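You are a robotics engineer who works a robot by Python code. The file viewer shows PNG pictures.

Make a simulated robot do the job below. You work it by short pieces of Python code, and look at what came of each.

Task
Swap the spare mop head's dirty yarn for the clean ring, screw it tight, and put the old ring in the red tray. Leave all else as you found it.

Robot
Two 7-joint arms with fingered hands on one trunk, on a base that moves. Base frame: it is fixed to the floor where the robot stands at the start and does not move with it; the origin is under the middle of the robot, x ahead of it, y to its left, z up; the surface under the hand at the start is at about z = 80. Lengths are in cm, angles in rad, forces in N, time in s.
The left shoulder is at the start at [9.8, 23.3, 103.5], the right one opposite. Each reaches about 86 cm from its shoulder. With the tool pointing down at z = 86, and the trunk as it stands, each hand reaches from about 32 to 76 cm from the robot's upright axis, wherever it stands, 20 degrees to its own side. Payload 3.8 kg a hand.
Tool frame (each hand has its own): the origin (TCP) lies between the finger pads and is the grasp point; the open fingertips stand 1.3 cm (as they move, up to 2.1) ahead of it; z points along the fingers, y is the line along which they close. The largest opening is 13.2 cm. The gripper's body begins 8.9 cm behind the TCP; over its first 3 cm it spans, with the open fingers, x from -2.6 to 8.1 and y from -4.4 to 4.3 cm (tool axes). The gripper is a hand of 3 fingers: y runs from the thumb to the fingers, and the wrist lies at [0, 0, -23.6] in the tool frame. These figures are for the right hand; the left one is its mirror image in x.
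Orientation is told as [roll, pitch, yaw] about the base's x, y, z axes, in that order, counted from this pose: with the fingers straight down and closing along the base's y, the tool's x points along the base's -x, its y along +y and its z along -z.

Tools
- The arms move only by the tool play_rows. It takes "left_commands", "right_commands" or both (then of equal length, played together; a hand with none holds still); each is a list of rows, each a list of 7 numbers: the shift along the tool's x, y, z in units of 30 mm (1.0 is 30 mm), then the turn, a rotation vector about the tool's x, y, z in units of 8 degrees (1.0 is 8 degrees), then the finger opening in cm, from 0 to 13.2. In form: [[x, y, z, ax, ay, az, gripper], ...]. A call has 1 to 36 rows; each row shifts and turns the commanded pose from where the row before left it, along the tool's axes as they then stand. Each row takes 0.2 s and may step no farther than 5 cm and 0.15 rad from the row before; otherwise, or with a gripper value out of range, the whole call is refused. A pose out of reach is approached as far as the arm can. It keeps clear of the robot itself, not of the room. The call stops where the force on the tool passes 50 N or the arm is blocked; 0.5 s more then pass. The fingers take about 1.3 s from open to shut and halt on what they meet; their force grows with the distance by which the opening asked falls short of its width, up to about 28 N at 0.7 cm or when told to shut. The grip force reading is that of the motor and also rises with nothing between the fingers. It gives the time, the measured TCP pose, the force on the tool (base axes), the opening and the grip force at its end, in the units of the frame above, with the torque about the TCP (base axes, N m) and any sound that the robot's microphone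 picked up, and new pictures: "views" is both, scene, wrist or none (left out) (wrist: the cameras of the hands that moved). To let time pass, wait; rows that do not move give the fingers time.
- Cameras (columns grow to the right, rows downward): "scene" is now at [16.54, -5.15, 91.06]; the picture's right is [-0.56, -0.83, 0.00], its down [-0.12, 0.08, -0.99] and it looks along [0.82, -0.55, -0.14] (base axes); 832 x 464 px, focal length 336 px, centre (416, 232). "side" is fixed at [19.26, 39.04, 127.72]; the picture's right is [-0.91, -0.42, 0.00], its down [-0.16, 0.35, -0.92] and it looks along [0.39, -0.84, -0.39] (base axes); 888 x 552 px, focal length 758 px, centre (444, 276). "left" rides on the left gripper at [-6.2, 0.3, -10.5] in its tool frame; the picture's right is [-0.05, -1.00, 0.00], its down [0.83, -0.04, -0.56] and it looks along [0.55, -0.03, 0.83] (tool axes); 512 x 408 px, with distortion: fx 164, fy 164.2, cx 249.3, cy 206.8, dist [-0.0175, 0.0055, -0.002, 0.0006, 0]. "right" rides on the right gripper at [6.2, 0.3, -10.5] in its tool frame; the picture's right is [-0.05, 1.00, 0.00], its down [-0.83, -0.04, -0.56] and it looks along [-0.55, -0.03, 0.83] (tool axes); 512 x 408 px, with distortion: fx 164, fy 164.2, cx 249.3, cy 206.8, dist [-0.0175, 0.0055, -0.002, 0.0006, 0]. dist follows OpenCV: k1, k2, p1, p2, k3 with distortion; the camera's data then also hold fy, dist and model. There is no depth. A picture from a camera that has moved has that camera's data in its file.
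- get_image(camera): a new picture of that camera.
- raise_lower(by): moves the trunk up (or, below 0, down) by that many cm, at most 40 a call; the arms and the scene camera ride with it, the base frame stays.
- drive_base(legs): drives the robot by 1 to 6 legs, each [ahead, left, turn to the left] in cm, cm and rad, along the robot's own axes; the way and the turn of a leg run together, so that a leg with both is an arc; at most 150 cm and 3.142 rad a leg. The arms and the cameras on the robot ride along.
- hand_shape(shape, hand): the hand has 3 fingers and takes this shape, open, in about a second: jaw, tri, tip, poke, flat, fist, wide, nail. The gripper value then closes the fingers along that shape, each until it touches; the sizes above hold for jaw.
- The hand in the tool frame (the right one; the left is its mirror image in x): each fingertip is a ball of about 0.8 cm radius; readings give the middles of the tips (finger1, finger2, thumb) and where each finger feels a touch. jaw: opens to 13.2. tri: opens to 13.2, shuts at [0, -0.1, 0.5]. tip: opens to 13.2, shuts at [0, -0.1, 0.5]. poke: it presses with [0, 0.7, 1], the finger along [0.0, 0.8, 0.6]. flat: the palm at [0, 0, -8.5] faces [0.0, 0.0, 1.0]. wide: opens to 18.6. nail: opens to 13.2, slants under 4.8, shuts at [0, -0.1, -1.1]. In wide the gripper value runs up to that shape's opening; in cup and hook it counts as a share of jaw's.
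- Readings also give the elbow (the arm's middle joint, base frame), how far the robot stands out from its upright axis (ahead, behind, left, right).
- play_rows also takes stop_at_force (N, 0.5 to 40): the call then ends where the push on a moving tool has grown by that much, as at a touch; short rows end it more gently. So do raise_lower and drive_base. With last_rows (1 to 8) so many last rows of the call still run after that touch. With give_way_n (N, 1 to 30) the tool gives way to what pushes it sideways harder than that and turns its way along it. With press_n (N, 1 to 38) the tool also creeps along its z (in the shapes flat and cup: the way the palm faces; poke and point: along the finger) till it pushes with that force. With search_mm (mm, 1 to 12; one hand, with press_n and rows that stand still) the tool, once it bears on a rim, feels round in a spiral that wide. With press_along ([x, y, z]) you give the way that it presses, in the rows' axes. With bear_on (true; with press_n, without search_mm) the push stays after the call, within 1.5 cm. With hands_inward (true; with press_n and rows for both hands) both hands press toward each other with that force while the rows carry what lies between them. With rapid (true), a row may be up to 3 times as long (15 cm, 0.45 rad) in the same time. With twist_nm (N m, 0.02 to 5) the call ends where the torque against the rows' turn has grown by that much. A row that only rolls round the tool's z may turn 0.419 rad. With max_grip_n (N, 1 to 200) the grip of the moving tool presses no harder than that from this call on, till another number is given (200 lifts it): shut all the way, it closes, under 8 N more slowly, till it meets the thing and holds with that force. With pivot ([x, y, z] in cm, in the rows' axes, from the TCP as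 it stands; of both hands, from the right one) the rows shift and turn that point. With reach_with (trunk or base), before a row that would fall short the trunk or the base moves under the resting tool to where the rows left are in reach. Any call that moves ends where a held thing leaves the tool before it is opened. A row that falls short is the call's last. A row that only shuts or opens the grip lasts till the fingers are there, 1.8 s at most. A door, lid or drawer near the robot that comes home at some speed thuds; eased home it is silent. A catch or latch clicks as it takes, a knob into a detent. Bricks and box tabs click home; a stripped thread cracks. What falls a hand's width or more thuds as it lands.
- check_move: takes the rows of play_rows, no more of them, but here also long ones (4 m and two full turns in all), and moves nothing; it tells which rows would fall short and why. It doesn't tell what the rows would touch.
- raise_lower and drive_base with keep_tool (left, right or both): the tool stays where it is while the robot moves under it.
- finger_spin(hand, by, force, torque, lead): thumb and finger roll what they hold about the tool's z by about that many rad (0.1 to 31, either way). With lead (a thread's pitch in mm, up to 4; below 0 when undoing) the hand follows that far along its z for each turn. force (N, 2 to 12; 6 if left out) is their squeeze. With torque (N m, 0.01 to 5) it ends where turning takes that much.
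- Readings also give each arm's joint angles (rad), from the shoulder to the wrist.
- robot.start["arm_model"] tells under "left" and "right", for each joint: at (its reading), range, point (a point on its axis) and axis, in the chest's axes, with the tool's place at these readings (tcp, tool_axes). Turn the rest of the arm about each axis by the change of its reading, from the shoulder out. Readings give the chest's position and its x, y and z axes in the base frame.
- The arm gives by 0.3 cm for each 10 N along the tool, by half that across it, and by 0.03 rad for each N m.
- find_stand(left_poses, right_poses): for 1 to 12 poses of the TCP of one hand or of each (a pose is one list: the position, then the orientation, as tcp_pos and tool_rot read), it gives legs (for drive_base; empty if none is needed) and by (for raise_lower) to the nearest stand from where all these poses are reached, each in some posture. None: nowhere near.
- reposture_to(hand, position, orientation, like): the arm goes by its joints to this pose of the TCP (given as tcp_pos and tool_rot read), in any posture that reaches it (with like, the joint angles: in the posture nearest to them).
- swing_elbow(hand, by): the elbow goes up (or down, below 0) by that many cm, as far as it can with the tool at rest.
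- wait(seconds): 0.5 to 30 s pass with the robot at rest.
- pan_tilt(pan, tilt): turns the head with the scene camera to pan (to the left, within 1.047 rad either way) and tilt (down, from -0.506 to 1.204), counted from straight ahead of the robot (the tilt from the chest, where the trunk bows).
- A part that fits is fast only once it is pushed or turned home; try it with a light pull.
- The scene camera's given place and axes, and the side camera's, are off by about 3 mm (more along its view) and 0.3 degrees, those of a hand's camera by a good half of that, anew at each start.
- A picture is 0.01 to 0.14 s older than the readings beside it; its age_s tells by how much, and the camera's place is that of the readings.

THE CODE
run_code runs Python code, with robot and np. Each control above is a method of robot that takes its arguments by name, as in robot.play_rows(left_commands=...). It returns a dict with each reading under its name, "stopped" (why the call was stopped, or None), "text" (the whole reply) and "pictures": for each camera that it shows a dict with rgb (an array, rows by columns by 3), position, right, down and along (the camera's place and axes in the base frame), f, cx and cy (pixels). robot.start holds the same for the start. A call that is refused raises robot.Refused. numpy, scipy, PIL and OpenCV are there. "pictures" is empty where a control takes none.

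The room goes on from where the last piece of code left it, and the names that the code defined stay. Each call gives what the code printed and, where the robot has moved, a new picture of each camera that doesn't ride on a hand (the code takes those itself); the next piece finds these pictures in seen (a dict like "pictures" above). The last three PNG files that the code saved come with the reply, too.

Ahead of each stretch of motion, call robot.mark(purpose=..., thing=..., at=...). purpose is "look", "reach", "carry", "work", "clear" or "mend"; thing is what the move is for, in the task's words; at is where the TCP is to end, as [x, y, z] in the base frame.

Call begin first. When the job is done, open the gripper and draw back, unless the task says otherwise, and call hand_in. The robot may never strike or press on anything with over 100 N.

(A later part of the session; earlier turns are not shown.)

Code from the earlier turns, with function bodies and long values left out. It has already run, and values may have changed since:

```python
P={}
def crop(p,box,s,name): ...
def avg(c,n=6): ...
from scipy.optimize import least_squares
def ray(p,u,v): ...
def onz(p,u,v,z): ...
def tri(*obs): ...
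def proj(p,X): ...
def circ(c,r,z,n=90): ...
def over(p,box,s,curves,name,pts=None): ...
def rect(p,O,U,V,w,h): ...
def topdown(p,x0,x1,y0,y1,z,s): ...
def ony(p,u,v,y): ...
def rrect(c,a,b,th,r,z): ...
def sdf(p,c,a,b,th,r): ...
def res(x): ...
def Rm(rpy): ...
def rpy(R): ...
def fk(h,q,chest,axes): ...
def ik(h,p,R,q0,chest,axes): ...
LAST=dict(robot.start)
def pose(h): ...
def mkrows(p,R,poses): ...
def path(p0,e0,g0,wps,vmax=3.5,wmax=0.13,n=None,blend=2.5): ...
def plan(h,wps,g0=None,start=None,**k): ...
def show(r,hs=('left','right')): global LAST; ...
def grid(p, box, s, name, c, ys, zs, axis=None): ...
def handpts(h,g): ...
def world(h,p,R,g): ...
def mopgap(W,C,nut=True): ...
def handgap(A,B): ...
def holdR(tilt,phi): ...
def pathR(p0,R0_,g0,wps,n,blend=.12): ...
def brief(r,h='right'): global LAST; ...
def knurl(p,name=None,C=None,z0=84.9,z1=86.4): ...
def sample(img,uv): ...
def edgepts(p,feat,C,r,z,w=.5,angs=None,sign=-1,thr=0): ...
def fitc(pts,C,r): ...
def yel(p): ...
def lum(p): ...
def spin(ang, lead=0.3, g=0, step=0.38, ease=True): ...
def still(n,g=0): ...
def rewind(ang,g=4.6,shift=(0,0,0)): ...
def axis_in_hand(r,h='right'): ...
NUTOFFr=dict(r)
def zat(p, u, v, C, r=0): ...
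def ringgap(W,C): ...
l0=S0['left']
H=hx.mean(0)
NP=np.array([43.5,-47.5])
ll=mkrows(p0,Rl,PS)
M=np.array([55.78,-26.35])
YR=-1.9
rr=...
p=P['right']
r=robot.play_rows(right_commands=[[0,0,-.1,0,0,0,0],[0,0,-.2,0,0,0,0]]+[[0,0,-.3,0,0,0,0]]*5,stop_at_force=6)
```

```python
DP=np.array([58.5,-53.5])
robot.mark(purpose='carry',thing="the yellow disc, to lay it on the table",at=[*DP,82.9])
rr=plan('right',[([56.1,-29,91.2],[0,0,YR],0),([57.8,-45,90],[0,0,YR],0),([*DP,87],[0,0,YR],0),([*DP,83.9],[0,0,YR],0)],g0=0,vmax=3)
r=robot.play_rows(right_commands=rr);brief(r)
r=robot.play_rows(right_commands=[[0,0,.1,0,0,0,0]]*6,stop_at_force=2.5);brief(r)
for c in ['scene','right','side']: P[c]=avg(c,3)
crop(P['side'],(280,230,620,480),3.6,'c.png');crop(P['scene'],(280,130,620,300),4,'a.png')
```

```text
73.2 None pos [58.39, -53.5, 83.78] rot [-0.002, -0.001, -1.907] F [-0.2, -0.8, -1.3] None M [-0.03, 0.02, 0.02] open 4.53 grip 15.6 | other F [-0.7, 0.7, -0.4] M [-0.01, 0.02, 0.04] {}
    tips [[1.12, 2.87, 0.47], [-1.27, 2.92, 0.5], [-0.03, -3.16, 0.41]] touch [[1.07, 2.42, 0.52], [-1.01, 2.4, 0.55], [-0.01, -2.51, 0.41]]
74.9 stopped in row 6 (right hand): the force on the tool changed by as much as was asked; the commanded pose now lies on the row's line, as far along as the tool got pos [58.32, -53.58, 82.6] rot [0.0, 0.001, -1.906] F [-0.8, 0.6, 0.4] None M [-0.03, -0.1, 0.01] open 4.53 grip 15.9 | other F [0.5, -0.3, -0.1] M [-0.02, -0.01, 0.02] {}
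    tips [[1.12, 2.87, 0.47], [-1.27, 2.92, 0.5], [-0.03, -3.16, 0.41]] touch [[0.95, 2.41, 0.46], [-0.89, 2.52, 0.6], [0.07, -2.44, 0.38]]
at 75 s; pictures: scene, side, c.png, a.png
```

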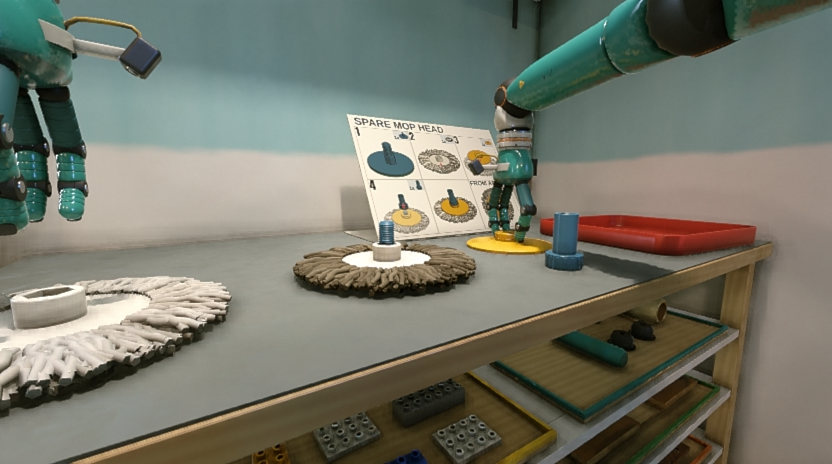

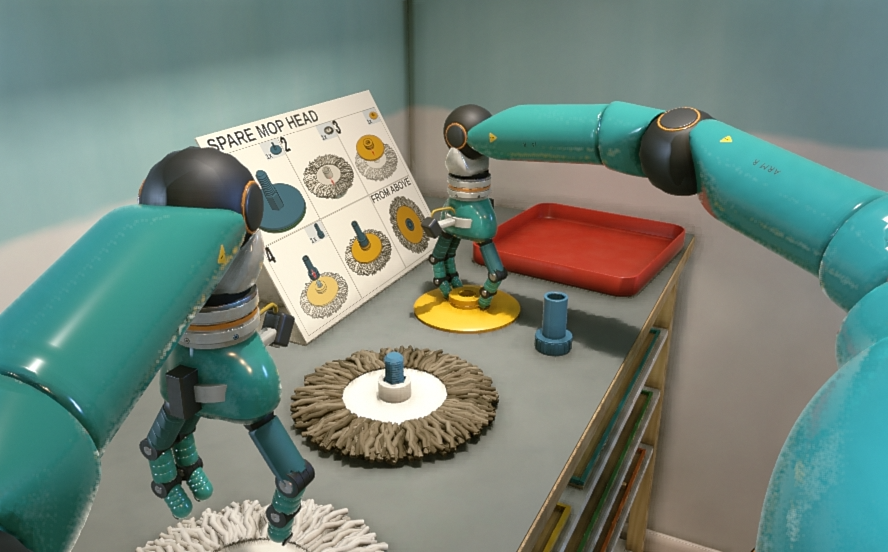

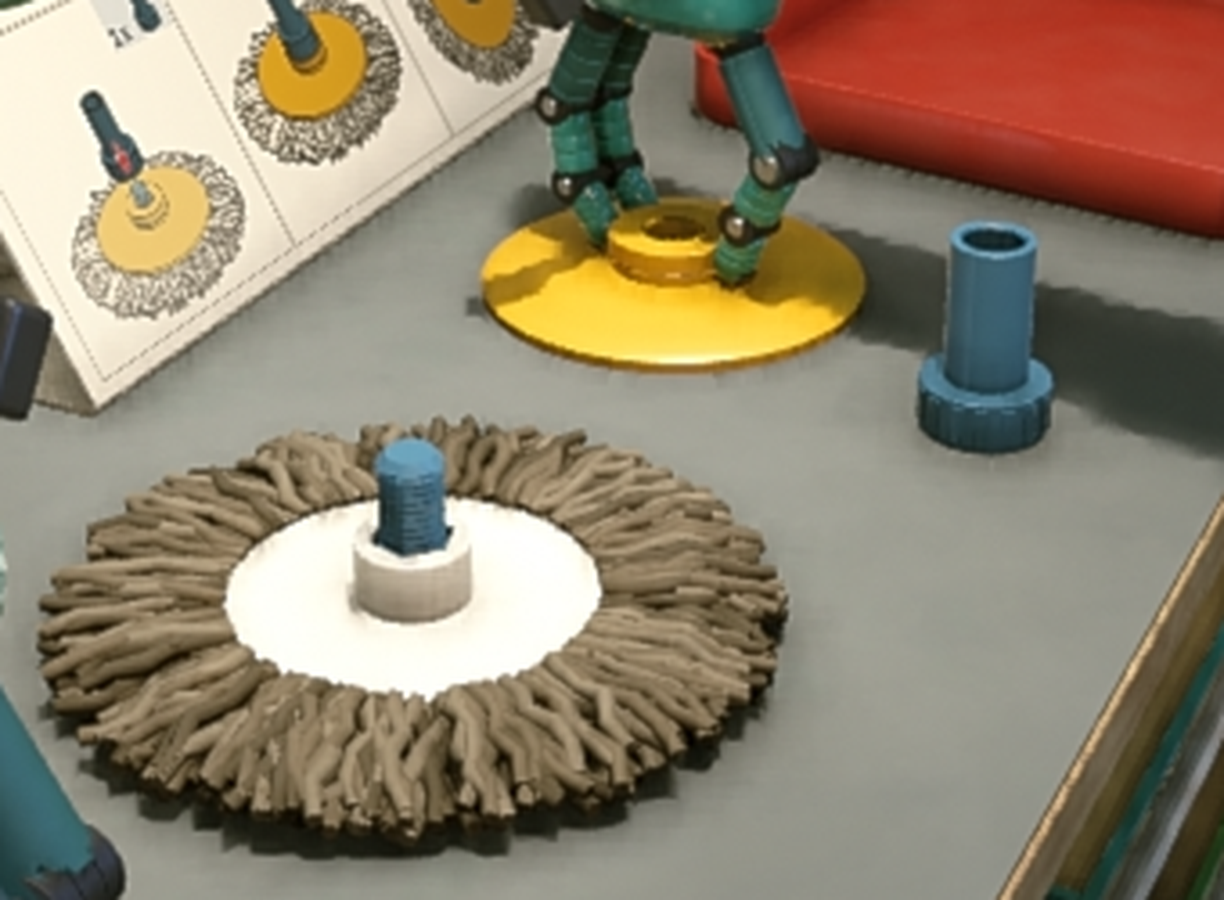

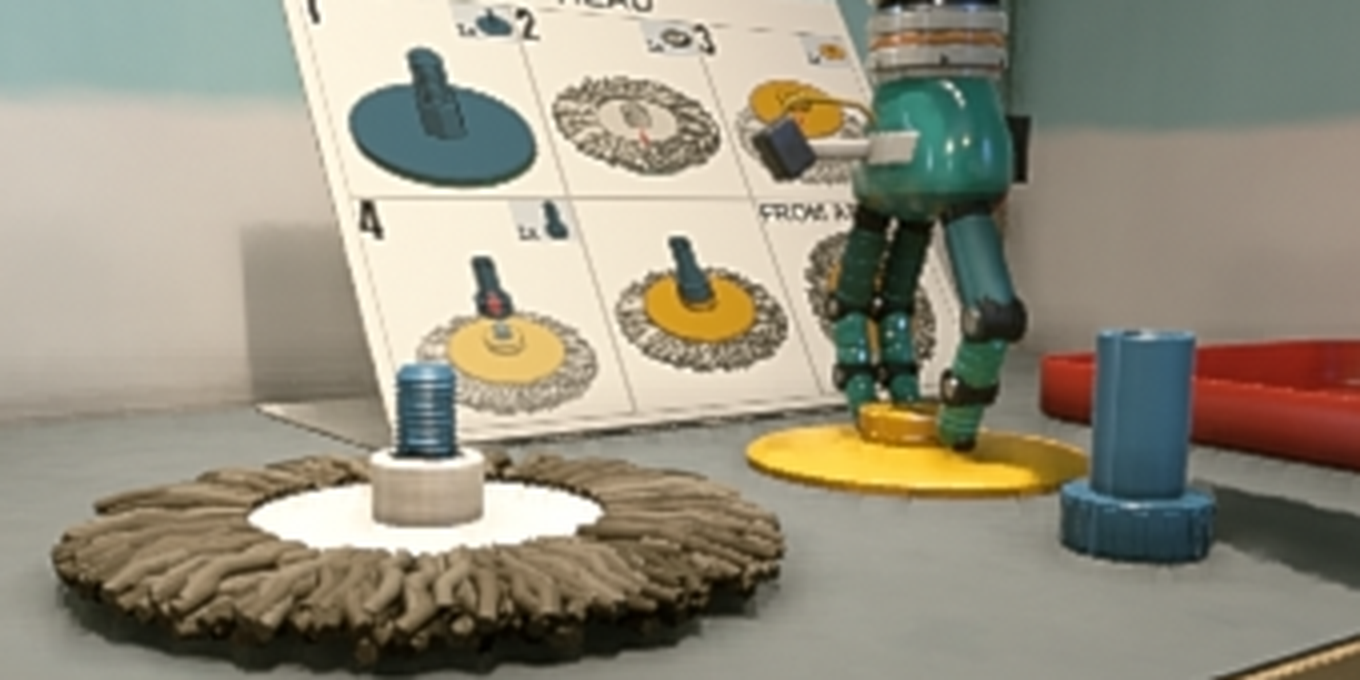

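```python
DISCP=dict(LAST)
P['left']=avg('left',5);lp=P['left']
def hexpts(c,R_,a,z): 
    t=a+np.arange(7)*np.pi/3;return np.c_[c[0]+R_*np.cos(t),c[1]+R_*np.sin(t),np.full(7,z)]
def fithex(p,C,z,Rr=1.42,sign=1,feat=None,thr=15,w=.45):
    pts=edgepts(p,lum(p) if feat is None else feat,C,Rr*.93,z,w=w,angs=np.linspace(0,2*np.pi,120,endpoint=False),sign=sign,thr=thr)
    def e(x):
        d=pts-x[:2];a=(np.arctan2(d[:,1],d[:,0])-x[3])%(np.pi/3)-np.pi/6
        return np.linalg.norm(d,axis=1)*np.cos(a)-x[2]*np.cos(np.pi/6)
    best=min((least_squares(e,[*C,Rr,a0],loss='cauchy',f_scale=.03) for a0 in np.linspace(0,1.05,6)),key=lambda f:f.cost)
    x=best.x;x[3]%=np.pi/3;return x,len(pts),np.median(np.abs(best.fun))
for z in [82.7,82.9,83.07]:
    print(z,fithex(lp,H,z),fithex(l0,H,z))
hx=fithex(lp,H,83.0)[0]
over(lp,(210,120,295,200),12,[hexpts(hx,hx[2],hx[3],83.0),circ(hx,1.9,83.0),circ(hx,1.9,81.0)],'b.png')
robot.mark(purpose='clear',thing="the yellow disc",at=[*DP,86])
r=robot.play_rows(right_commands=still(1,6.2));brief(r)
robot.mark(purpose='reach',thing="the dirty ring's hub",at=[*M,82.9])
rr=plan('right',[([58.3,-53.4,87.5],[0,0,YR],6.2),([*M,91],[0,0,YR],5.4),([*M,86.5],[0,0,YR],5.4)],g0=6.2,blend=2.0,vmax=3.4)
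r=robot.play_rows(right_commands=rr);brief(r)
P['right']=avg('right',5);rp=P['right']
over(rp,(200,110,300,210),10,[circ(M,1.9,83.2),circ(M,1,86.3)],'c.png')
```

```text
82.7 (array([52.56 ,  4.814,  1.474,  0.49 ]), 120, np.float64(0.012377051737719191)) (array([52.357,  4.651,  1.454,  0.476]), 120, np.float64(0.02105856251020255))
82.9 (array([52.564,  4.741,  1.458,  0.487]), 120, np.float64(0.009404680550151756)) (array([52.406,  4.617,  1.443,  0.472]), 120, np.float64(0.02037742296517786))
83.07 (array([52.565,  4.676,  1.442,  0.488]), 120, np.float64(0.00956048430142109)) (array([52.451,  4.591,  1.432,  0.489]), 120, np.float64(0.01751488934012857))
76.0 None pos [58.3, -53.57, 82.58] rot [-0.001, 0.001, -1.906] F [0.3, 0.1, 0.4] [0.25, 0.01, -0.07] M [0.04, 0.0, 0.0] open 6.1 grip 0.1 | other F [0.5, 0.6, 0.2] M [0.02, 0.01, 0.0] {}
    tips [[1.23, 3.84, 0.44], [-1.2, 3.97, 0.42], [-0.02, -4.05, 0.39]] touch None
79.0 None pos [55.86, -26.42, 86.52] rot [0.001, 0.001, -1.897] F [0.4, -0.1, -0.3] None M [0.03, 0.01, 0.0] open 5.49 grip 0.0 | other F [0.3, 0.1, -0.3] M [0.01, 0.01, -0.04] {}
    tips [[1.21, 3.42, 0.45], [-1.17, 3.48, 0.58], [-0.02, -3.54, 0.31]] touch None
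at 79 s; pictures: scene, side, b.png, c.png
```

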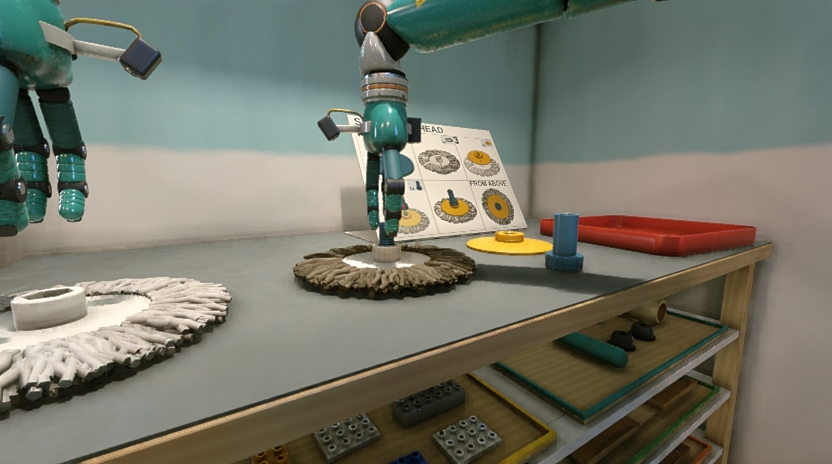

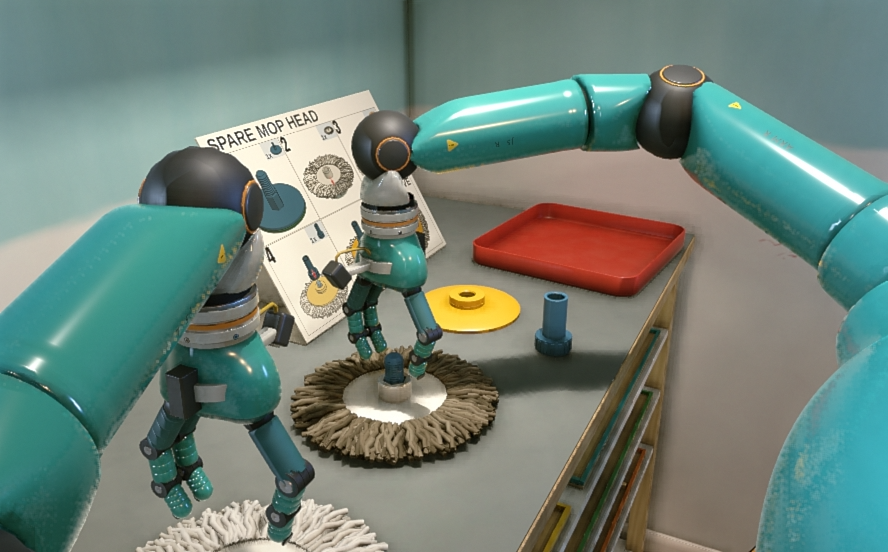

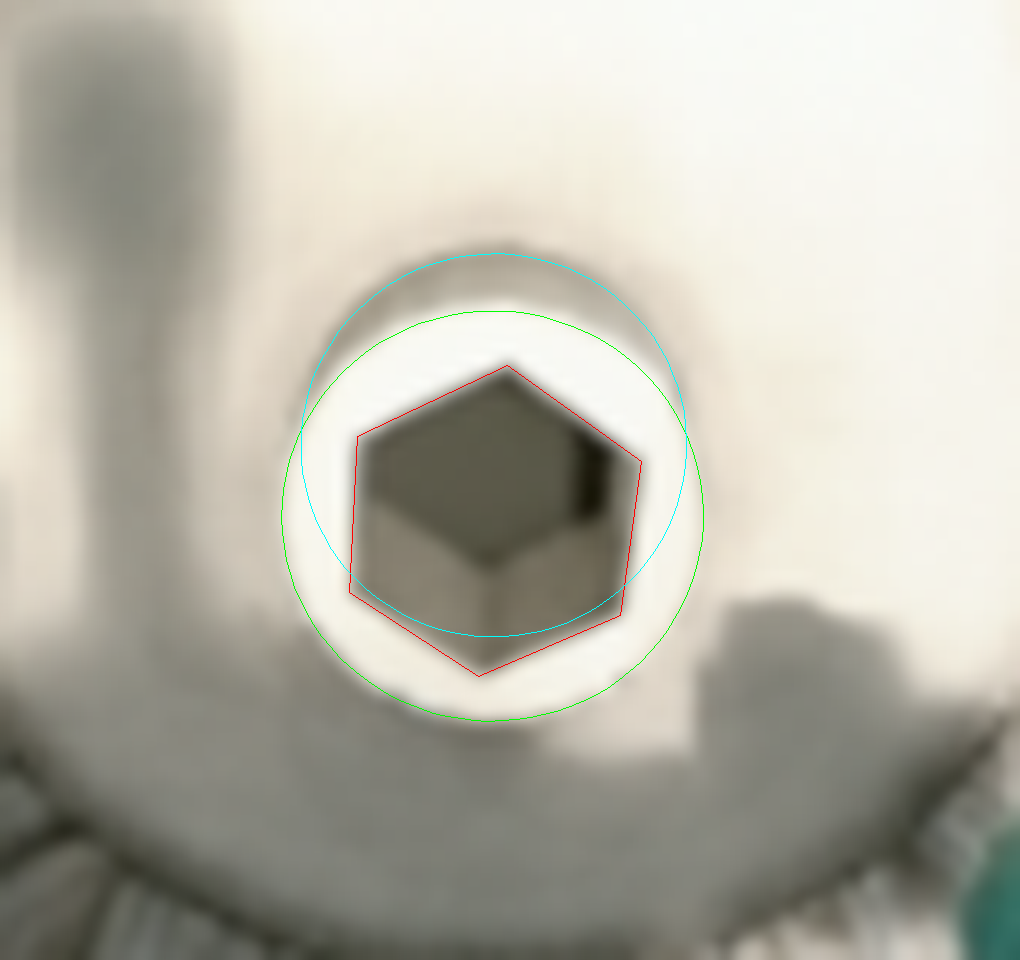

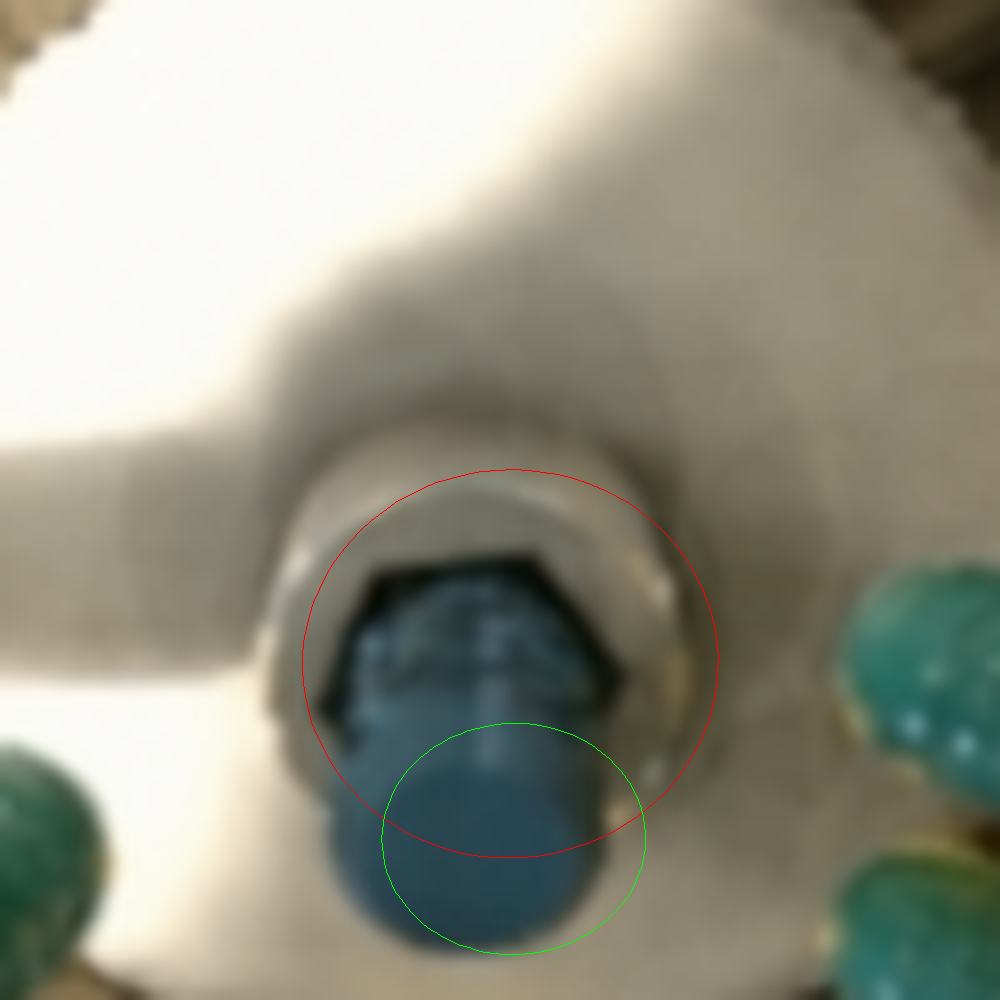

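```python
def toolcam(h,p,rd):
    """camera dict expressed in the tool frame"""
    pos=np.array(rd[h+'_tcp_pos'],float);R=Rm(rd[h+'_tool_rot']);q=dict(p)
    q['position']=R.T@(p['position']-pos)
    for k in ['right','down','along']: q[k]=R.T@p[k]
    return q
rr_=robot.get_image(camera='right');print([k for k in rr_.keys()])
TC=toolcam('right',rp,LAST);print(TC['position'],TC['right'],TC['down'],TC['along'])
print('held disc hole in tool',onz(TC,100+518/3.5,60+463/3.5,0.19),'by tips',axis_in_hand({'right_fingertips':[[1.12,2.87,.47],[-1.27,2.92,.5],[-.03,-3.16,.41]]}))
print('held tube top in tool',onz(TC,100+526/3.5,60+579/3.5,-3.35),'by tips',axis_in_hand(NUTOFFr))
cs=np.array([onz(rp,200+u/10,110+v/10,83.2)[:2] for u,v in [(320,717),(372,570),(537,553),(628,680)]])
c=(cs[0]+cs[3])/2;print(c,np.linalg.norm(cs-c,axis=1),np.degrees(np.arctan2(*(cs-c).T[::-1]))%60)
p,R=pose('right');print('hub in tool',R.T@(np.r_[c,83.2]-p), 'stud',onz(rp,200+468/10,110+850/10,86.3))
for c_ in ['scene','side']: P[c_]=avg(c_,4)
over(P['side'],(365,335,425,415),12,[circ(M,1.9,83.2),circ(M,1,86.3)],'a.png')
over(P['scene'],(357,205,417,275),12,[circ(M,1.9,83.2),circ(M,1,86.3)],'b.png')
print(LAST['left_tcp_pos'],LAST['left_tool_rot'])
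```

```text
['stopped', 'text', 'taken', 'pictures']
[  6.177   0.078 -10.654] [-0.052  0.999  0.001] [-0.83  -0.043 -0.556] [-0.555 -0.03   0.831]
held disc hole in tool [ 0.254 -0.342  0.19 ] by tips [-0.136 -0.015]
held tube top in tool [ 0.004 -0.196 -3.35 ] by tips [0.061 0.156]
[ 55.385 -26.418] [1.435 1.512 1.495 1.435] [45.689 44.012 45.851 45.689]
hub in tool [-0.154 -0.454  3.319] stud [ 55.439 -26.268  86.3  ]
[52.58, 4.7, 89.76] [0.016, 0.017, -1.574]
at 79 s; pictures: a.png, b.png
```

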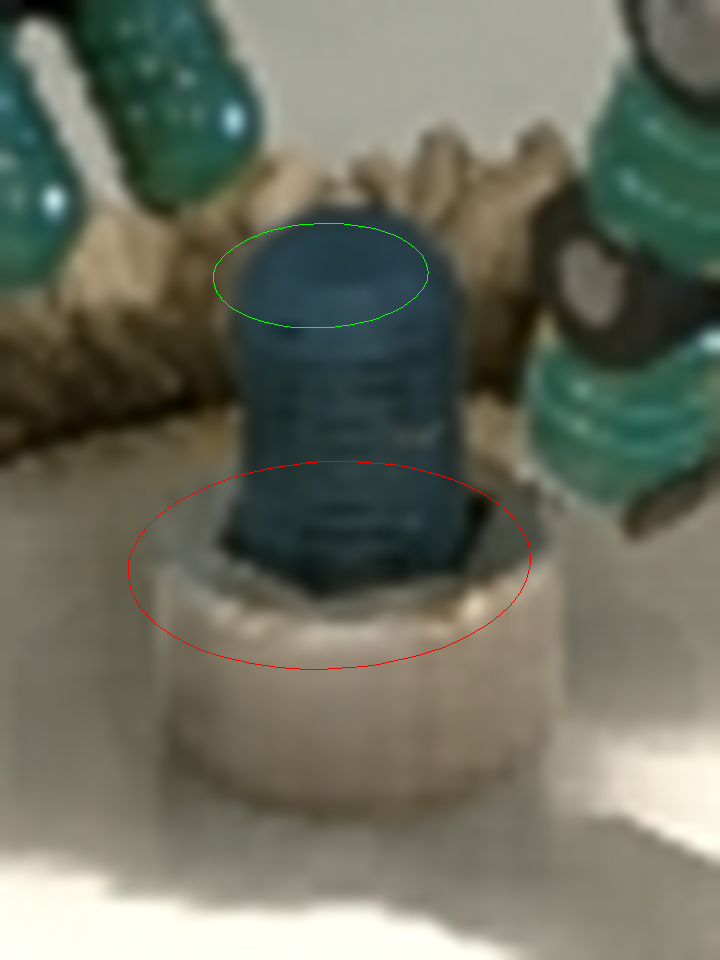

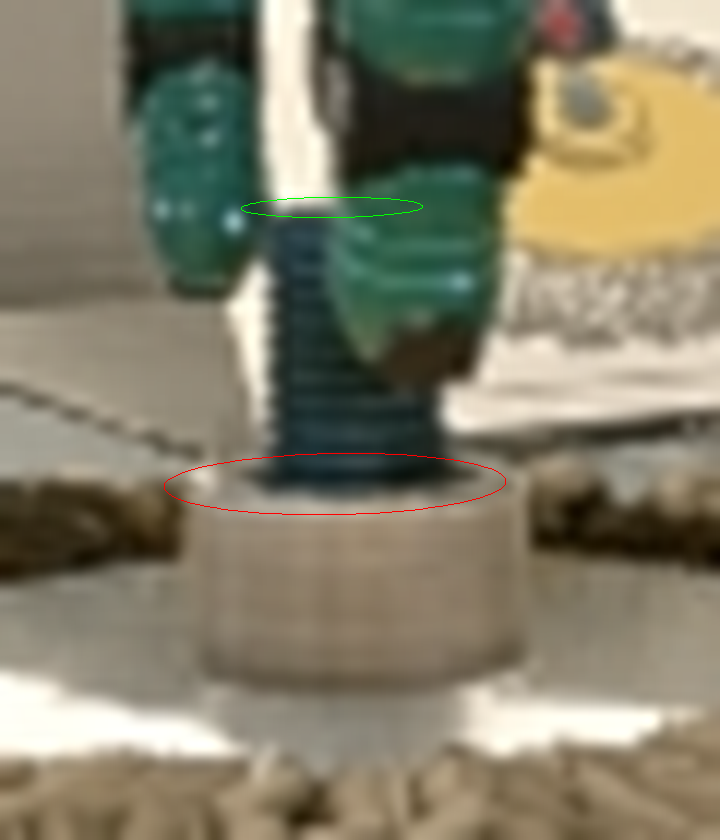

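```python
def nomcam(h,p,rd):
    q=toolcam(h,p,rd);q['position']=np.array([6.2 if h=='right' else -6.2,.3,-10.5]);return q
P['left']=avg('left',3);lp=P['left']
print(toolcam('left',lp,LAST)['position'],fithex(lp,H,83.03))
H=np.array([52.55,4.68])
ll=plan('left',[([*H,83.6],[0,0,-1.574],5.3)],g0=6.4,n=6)
rr=[[-.05*w,-.033*w,w*2.75/3,0,0,0,5.3] for w in np.array([.4,.8,1,1,.7,.3])/4.2]
robot.mark(purpose='reach',thing="the dirty ring's hub (right) and the clean ring's hub (left)",at=[*M,82.95])
r=robot.play_rows(left_commands=ll,right_commands=rr);brief(r);brief(r,'left')
for c in ['scene','left','right']: P[c]=avg(c,3)
print('left hex in tool',fithex(nomcam('left',P['left'],LAST),[0,0],r['left_tcp_pos'][2]-83.03))
crop(P['right'],(150,110,350,260),5,'c.png');crop(P['left'],(150,110,350,260),5,'b.png');crop(P['scene'],(0,180,490,360),2.8,'a.png')
```

```text
[ -6.16    0.39  -10.581] (array([52.559,  4.692,  1.444,  0.49 ]), 120, np.float64(0.011637920510767508))
80.7 None pos [55.55, -26.39, 83.79] rot [0.001, 0.002, -1.897] F [0.1, 0.1, -0.1] None M [0.01, 0.03, 0.02] open 5.45 grip 0.0 | other F [0.3, 0.1, 0.2] M [0.0, 0.01, -0.01] {}
    tips [[1.21, 3.42, 0.45], [-1.17, 3.48, 0.58], [-0.02, -3.54, 0.31]] touch None
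80.7 None pos [52.54, 4.6, 83.6] rot [0.004, 0.003, -1.575] F [0.3, 0.1, 0.2] None M [0.0, 0.01, -0.01] open 5.42 grip 0.1 | other F [0.1, 0.1, -0.1] M [0.01, 0.03, 0.02] {}
    tips [[-1.22, 3.47, 0.54], [1.23, 3.47, 0.63], [-0.02, -3.55, 0.36]] touch None
left hex in tool (array([-0.04 , -0.127,  1.457,  0.03 ]), 115, np.float64(0.012956626496408052))
at 81 s; pictures: scene, side, c.png, b.png, a.png
```

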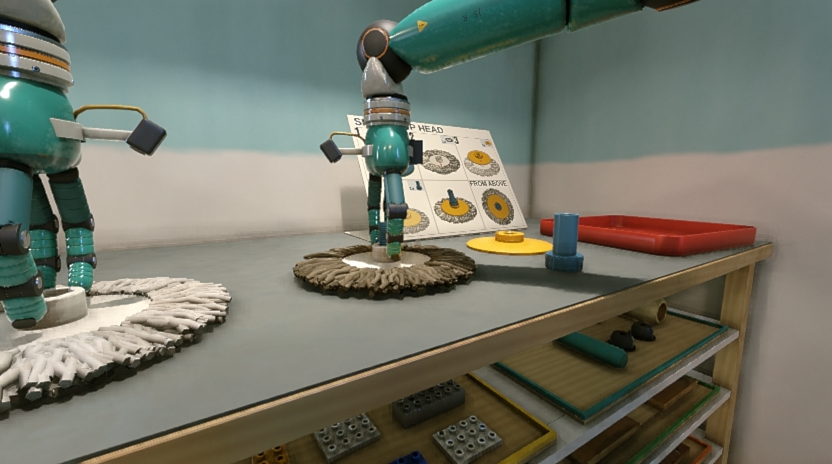

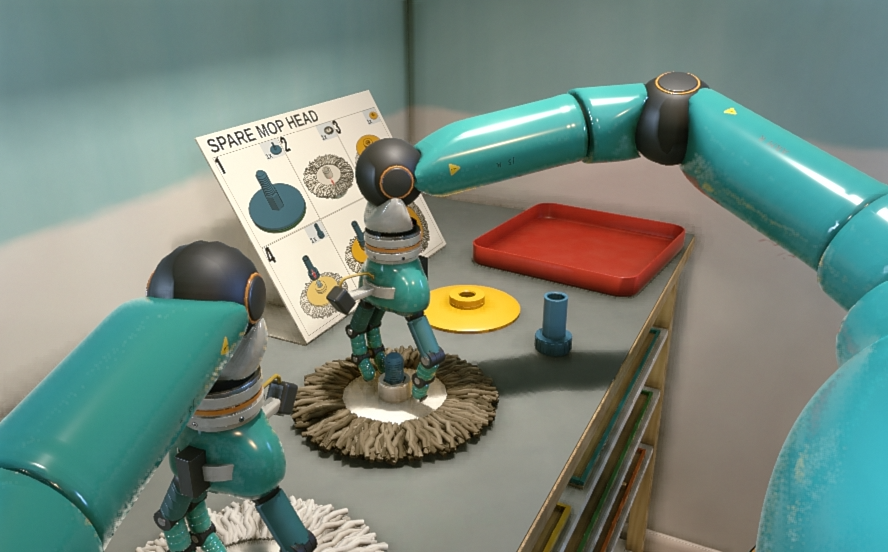

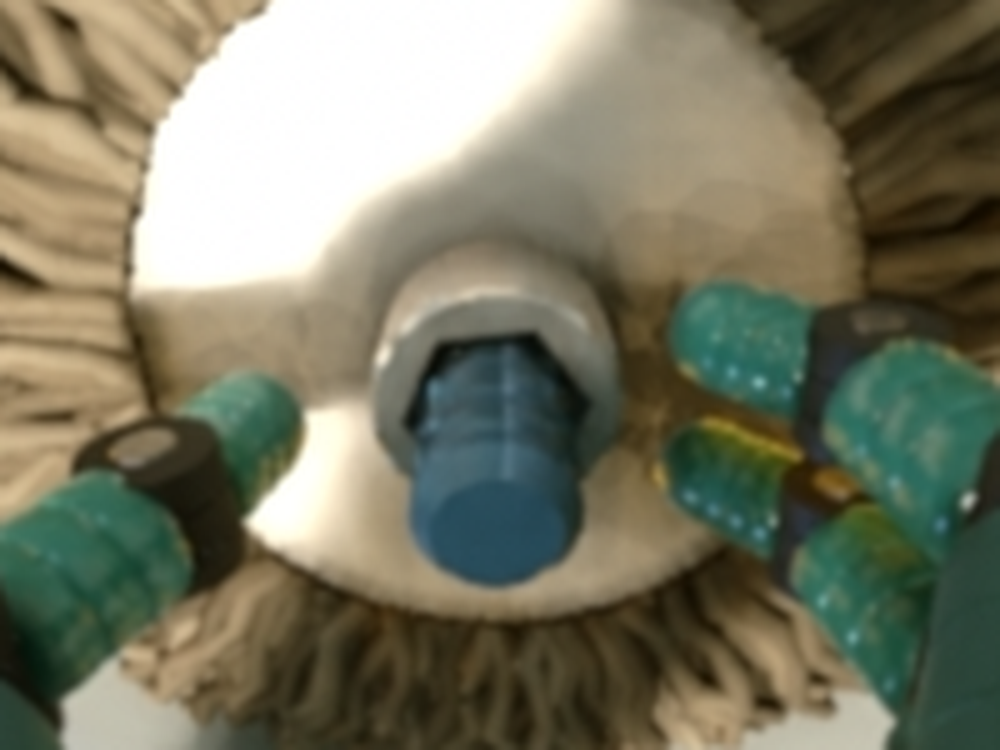

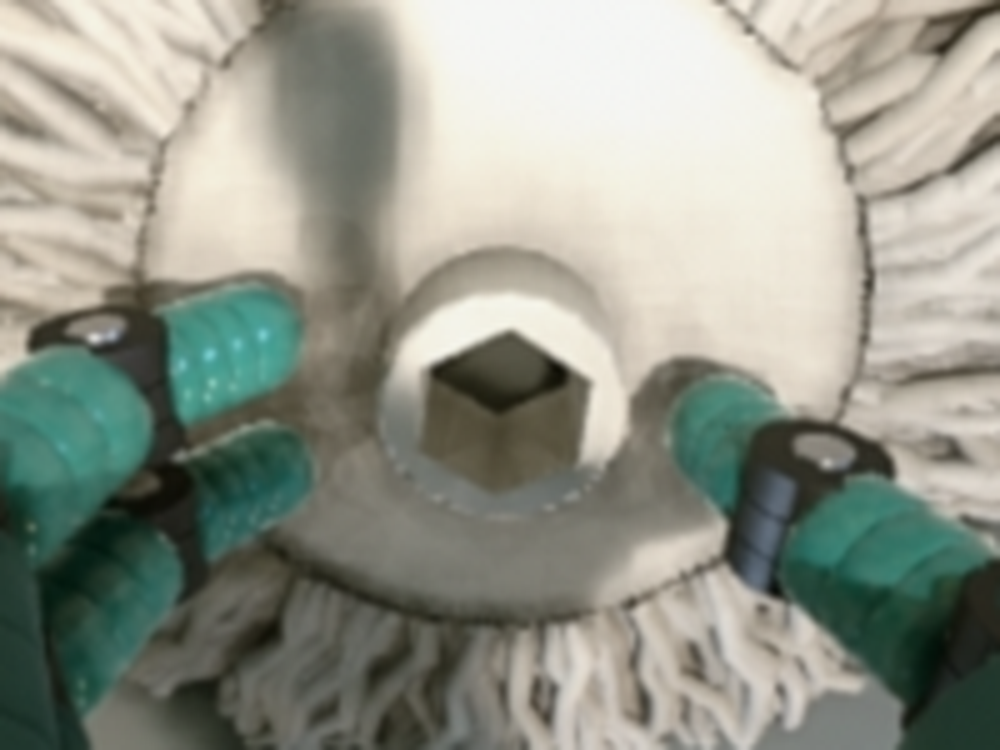

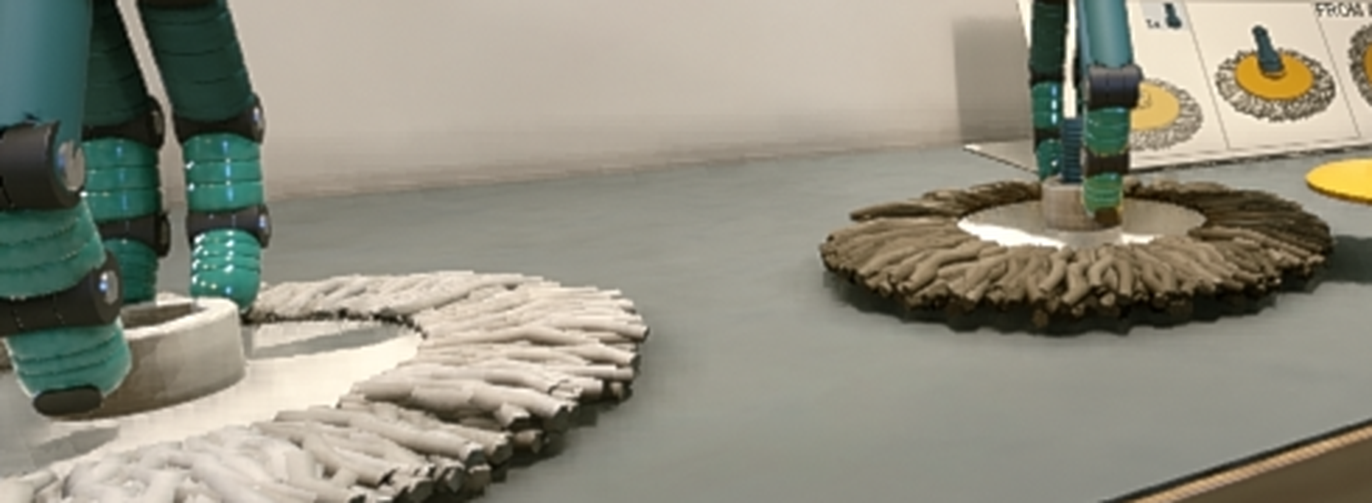

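```python
r=robot.play_rows(left_commands=[[0,-.04,.15,0,0,0,5.3],[0,-.02,.08,0,0,0,5.3],[0,0,.05,0,0,0,5.3]],right_commands=[[0,0,.12,0,0,0,5.3],[0,0,.07,0,0,0,5.3],[0,0,.04,0,0,0,5.3]],stop_at_force=4);brief(r);brief(r,'left')
r=robot.play_rows(left_commands=still(3),right_commands=still(3),max_grip_n=22);brief(r);brief(r,'left');print(axis_in_hand(r),axis_in_hand(r,'left'))
RINGG=dict(r)
P['left']=avg('left',3);LG=dict(P['left'])
print('left hex in tool',fithex(nomcam('left',P['left'],LAST),[0,0],r['left_tcp_pos'][2]-83.03))
robot.mark(purpose='carry',thing="the dirty ring off the post (right), the clean ring off the table (left)",at=[*M,85.5])
up=[[0,0,-.08,0,0,0,0],[0,0,-.15,0,0,0,0]]+[[0,0,-.25,0,0,0,0]]*3
r=robot.play_rows(left_commands=up,right_commands=up,stop_at_force=8);brief(r);brief(r,'left')
P['scene']=avg('scene',3);crop(P['scene'],(0,160,490,360),2.8,'a.png')
```

```text
81.8 None pos [55.5, -26.49, 83.1] rot [0.001, 0.001, -1.897] F [0.7, -0.8, 0.1] None M [-0.04, 0.0, -0.03] open 5.45 grip 0.2 | other F [-0.6, 0.1, 0.1] M [0.03, 0.01, 0.0] {}
    tips [[1.21, 3.42, 0.45], [-1.17, 3.48, 0.58], [-0.02, -3.54, 0.31]] touch None
81.8 None pos [52.44, 4.5, 82.81] rot [0.004, 0.003, -1.575] F [-0.6, 0.1, 0.1] None M [0.03, 0.01, 0.0] open 5.37 grip 0.0 | other F [0.7, -0.8, 0.1] M [-0.04, 0.0, -0.03] {}
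    tips [[-1.22, 3.47, 0.54], [1.23, 3.47, 0.63], [-0.02, -3.55, 0.36]] touch None
84.1 None pos [55.51, -26.51, 83.09] rot [0.001, 0.002, -1.897] F [0.1, 0.3, 0.3] [0.12, -0.01, 0.06] M [0.04, 0.01, -0.01] open 2.98 grip 19.4 | other F [-0.5, -0.3, 0.7] M [-0.03, -0.01, -0.05] {}
    tips [[1.15, 2.33, 0.51], [-1.24, 2.14, 0.5], [0.02, -2.35, 0.48]] touch [[0.95, 1.92, 0.48], [-0.77, 1.69, 0.47], [-0.02, -1.73, 0.38]]
84.1 None pos [52.43, 4.49, 82.79] rot [0.007, 0.005, -1.576] F [-0.5, -0.3, 0.7] [0.19, -0.16, 0.33] M [-0.03, -0.01, -0.05] open 2.94 grip 21.9 | other F [0.1, 0.3, 0.3] M [0.04, 0.01, -0.01] {}
    tips [[-1.23, 2.34, 0.45], [1.24, 2.0, 0.51], [-0.05, -2.42, 0.34]] touch [[-0.98, 1.7, 0.56], [0.84, 1.6, 0.61], [-0.11, -1.86, 0.35]]
[0.125 0.101] [-0.287  0.047]
left hex in tool (array([0.012, 0.076, 1.468, 0.007]), 113, np.float64(0.012647249653696457))
86.0 None pos [55.51, -26.46, 86.0] rot [-0.001, 0.002, -1.897] F [-0.4, 0.5, -0.1] None M [0.02, -0.01, 0.01] open 2.94 grip 22.1 | other F [0.0, -1.1, -0.3] M [0.0, 0.02, -0.01] {}
    tips [[1.15, 2.33, 0.51], [-1.24, 2.14, 0.5], [0.02, -2.35, 0.48]] touch [[0.89, 1.9, 0.47], [-0.77, 1.71, 0.48], [0.01, -1.76, 0.39]]
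86.0 None pos [52.45, 4.63, 85.76] rot [0.004, 0.003, -1.575] F [0.0, -1.1, -0.3] None M [0.0, 0.02, -0.01] open 2.97 grip 22.1 | other F [-0.4, 0.5, -0.1] M [0.02, -0.01, 0.01] {}
    tips [[-1.23, 2.34, 0.45], [1.24, 2.0, 0.51], [-0.05, -2.42, 0.34]] touch [[-0.93, 1.74, 0.51], [0.84, 1.6, 0.48], [-0.07, -1.86, 0.47]]
at 86 s; pictures: scene, side, a.png
```

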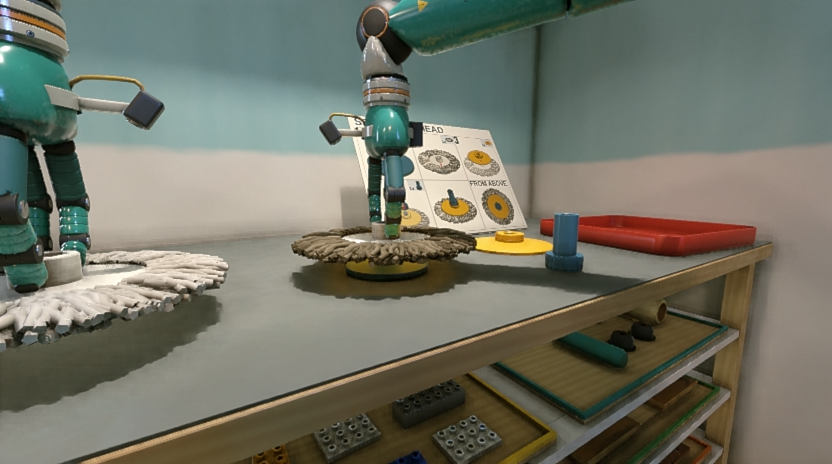

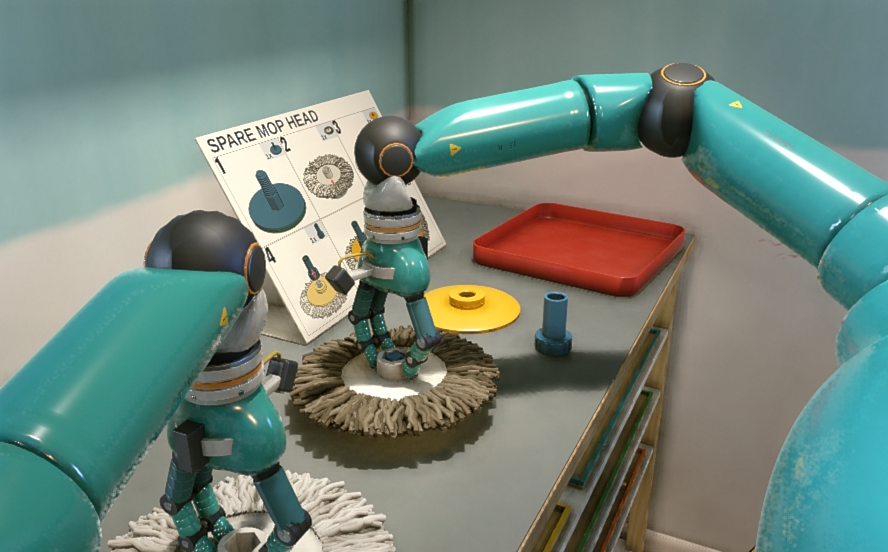

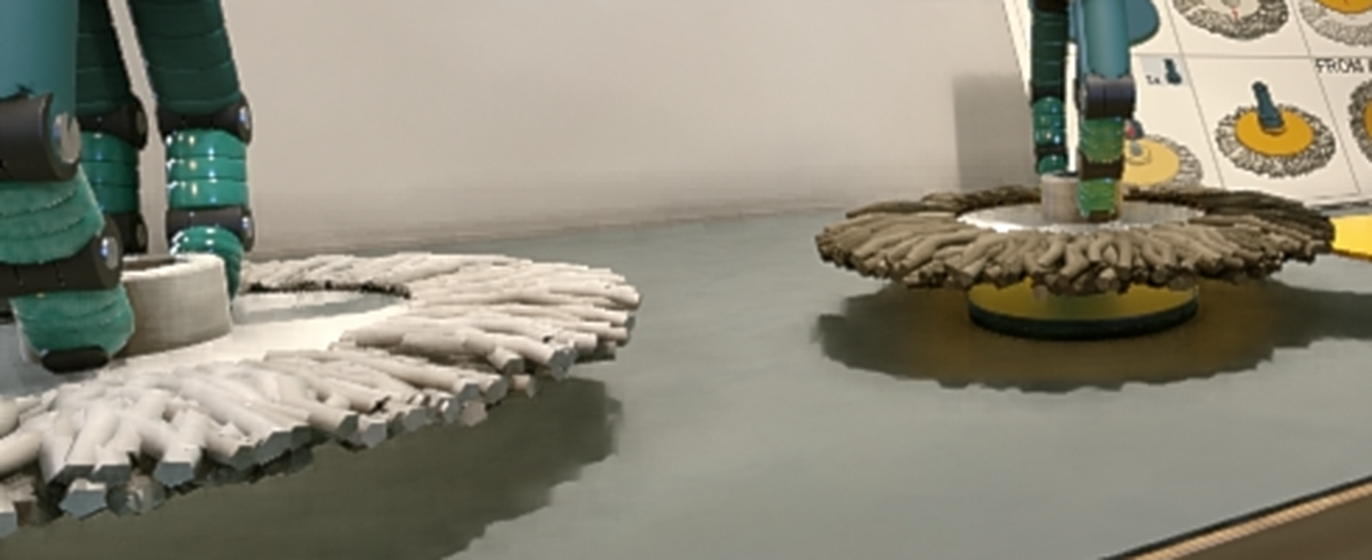

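```python
robot.mark(purpose='carry',thing="the dirty ring toward the red tray, the clean ring toward the post",at=[55.5,-43.5,92.5])
w=np.array([.6,1,1,1,.7,.3]);w/=w.sum()
r=robot.play_rows(left_commands=[[0,0,-5.8*k/3,0,0,0,0] for k in w],right_commands=[[0,0,-6.5*k/3,0,0,0,0] for k in w]);brief(r);brief(r,'left')
P['scene']=avg('scene',4);PB0=dict(P['scene']);crop(P['scene'],(300,160,480,300),7,'a.png')
r=robot.drive_base(legs=[[0,-17,0]]);show(r)
for c in ['scene','side']: P[c]=avg(c,4)
crop(P['side'],(280,230,620,480),3.6,'c.png')
```

```text
87.6 None pos [55.49, -26.6, 92.34] rot [-0.001, 0.001, -1.897] F [0.3, 0.8, -0.6] None M [-0.02, -0.03, -0.01] open 2.94 grip 22.1 | other F [-0.2, 0.3, -0.5] M [0.0, -0.02, 0.04] {}
    tips [[1.15, 2.33, 0.51], [-1.24, 2.14, 0.5], [0.02, -2.35, 0.48]] touch [[0.83, 1.92, 0.46], [-0.82, 1.73, 0.49], [0.08, -1.68, 0.42]]
87.6 None pos [52.37, 4.53, 91.4] rot [0.001, -0.002, -1.575] F [-0.2, 0.3, -0.5] None M [0.0, -0.02, 0.04] open 2.97 grip 22.1 | other F [0.3, 0.8, -0.6] M [-0.02, -0.03, -0.01] {}
    tips [[-1.23, 2.34, 0.45], [1.24, 2.0, 0.51], [-0.05, -2.42, 0.34]] touch [[-0.99, 1.85, 0.55], [0.91, 1.53, 0.42], [0.0, -1.97, 0.39]]
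t 90.1 stopped: None
   left_tcp_pos: [52.46, -12.42, 91.35]
   left_tool_rot: [0.001, -0.002, -1.575]
   left_force: [-0.1, 0.3, -1.4]
   left_moment: [-0.01, -0.01, 0.02]
   left_opening: 2.97
   left_grasp_force: 22.3
   left_fingertips: [[-1.23, 2.34, 0.45], [1.24, 2.0, 0.51], [-0.05, -2.42, 0.34]]
   left_touch: [[-0.94, 1.89, 0.55], [0.81, 1.55, 0.54], [-0.09, -1.89, 0.36]]
   left_joint angles: [2.178, 0.831, -1.192, 1.573, -1.395, 1.745, -1.892]
   right_tcp_pos: [55.43, -43.39, 92.51]
   right_tool_rot: [-0.001, 0.002, -1.897]
   right_force: [0.1, 1.4, -0.4]
   right_moment: [0.03, -0.01, 0.0]
   right_opening: 2.94
   right_grasp_force: 21.7
   right_fingertips: [[1.15, 2.33, 0.51], [-1.24, 2.14, 0.5], [0.02, -2.35, 0.48]]
   right_touch: [[0.9, 1.87, 0.58], [-0.73, 1.7, 0.53], [-0.02, -1.76, 0.38]]
   right_joint angles: [-0.709, 2.525, 1.422, 1.386, -1.176, 1.58, -2.176]
   robot x, y, heading: [0.04, -16.92, 0.002]
   chest position: [5.08, -16.94, 102.73]
at 90 s; pictures: scene, side, a.png, c.png
```

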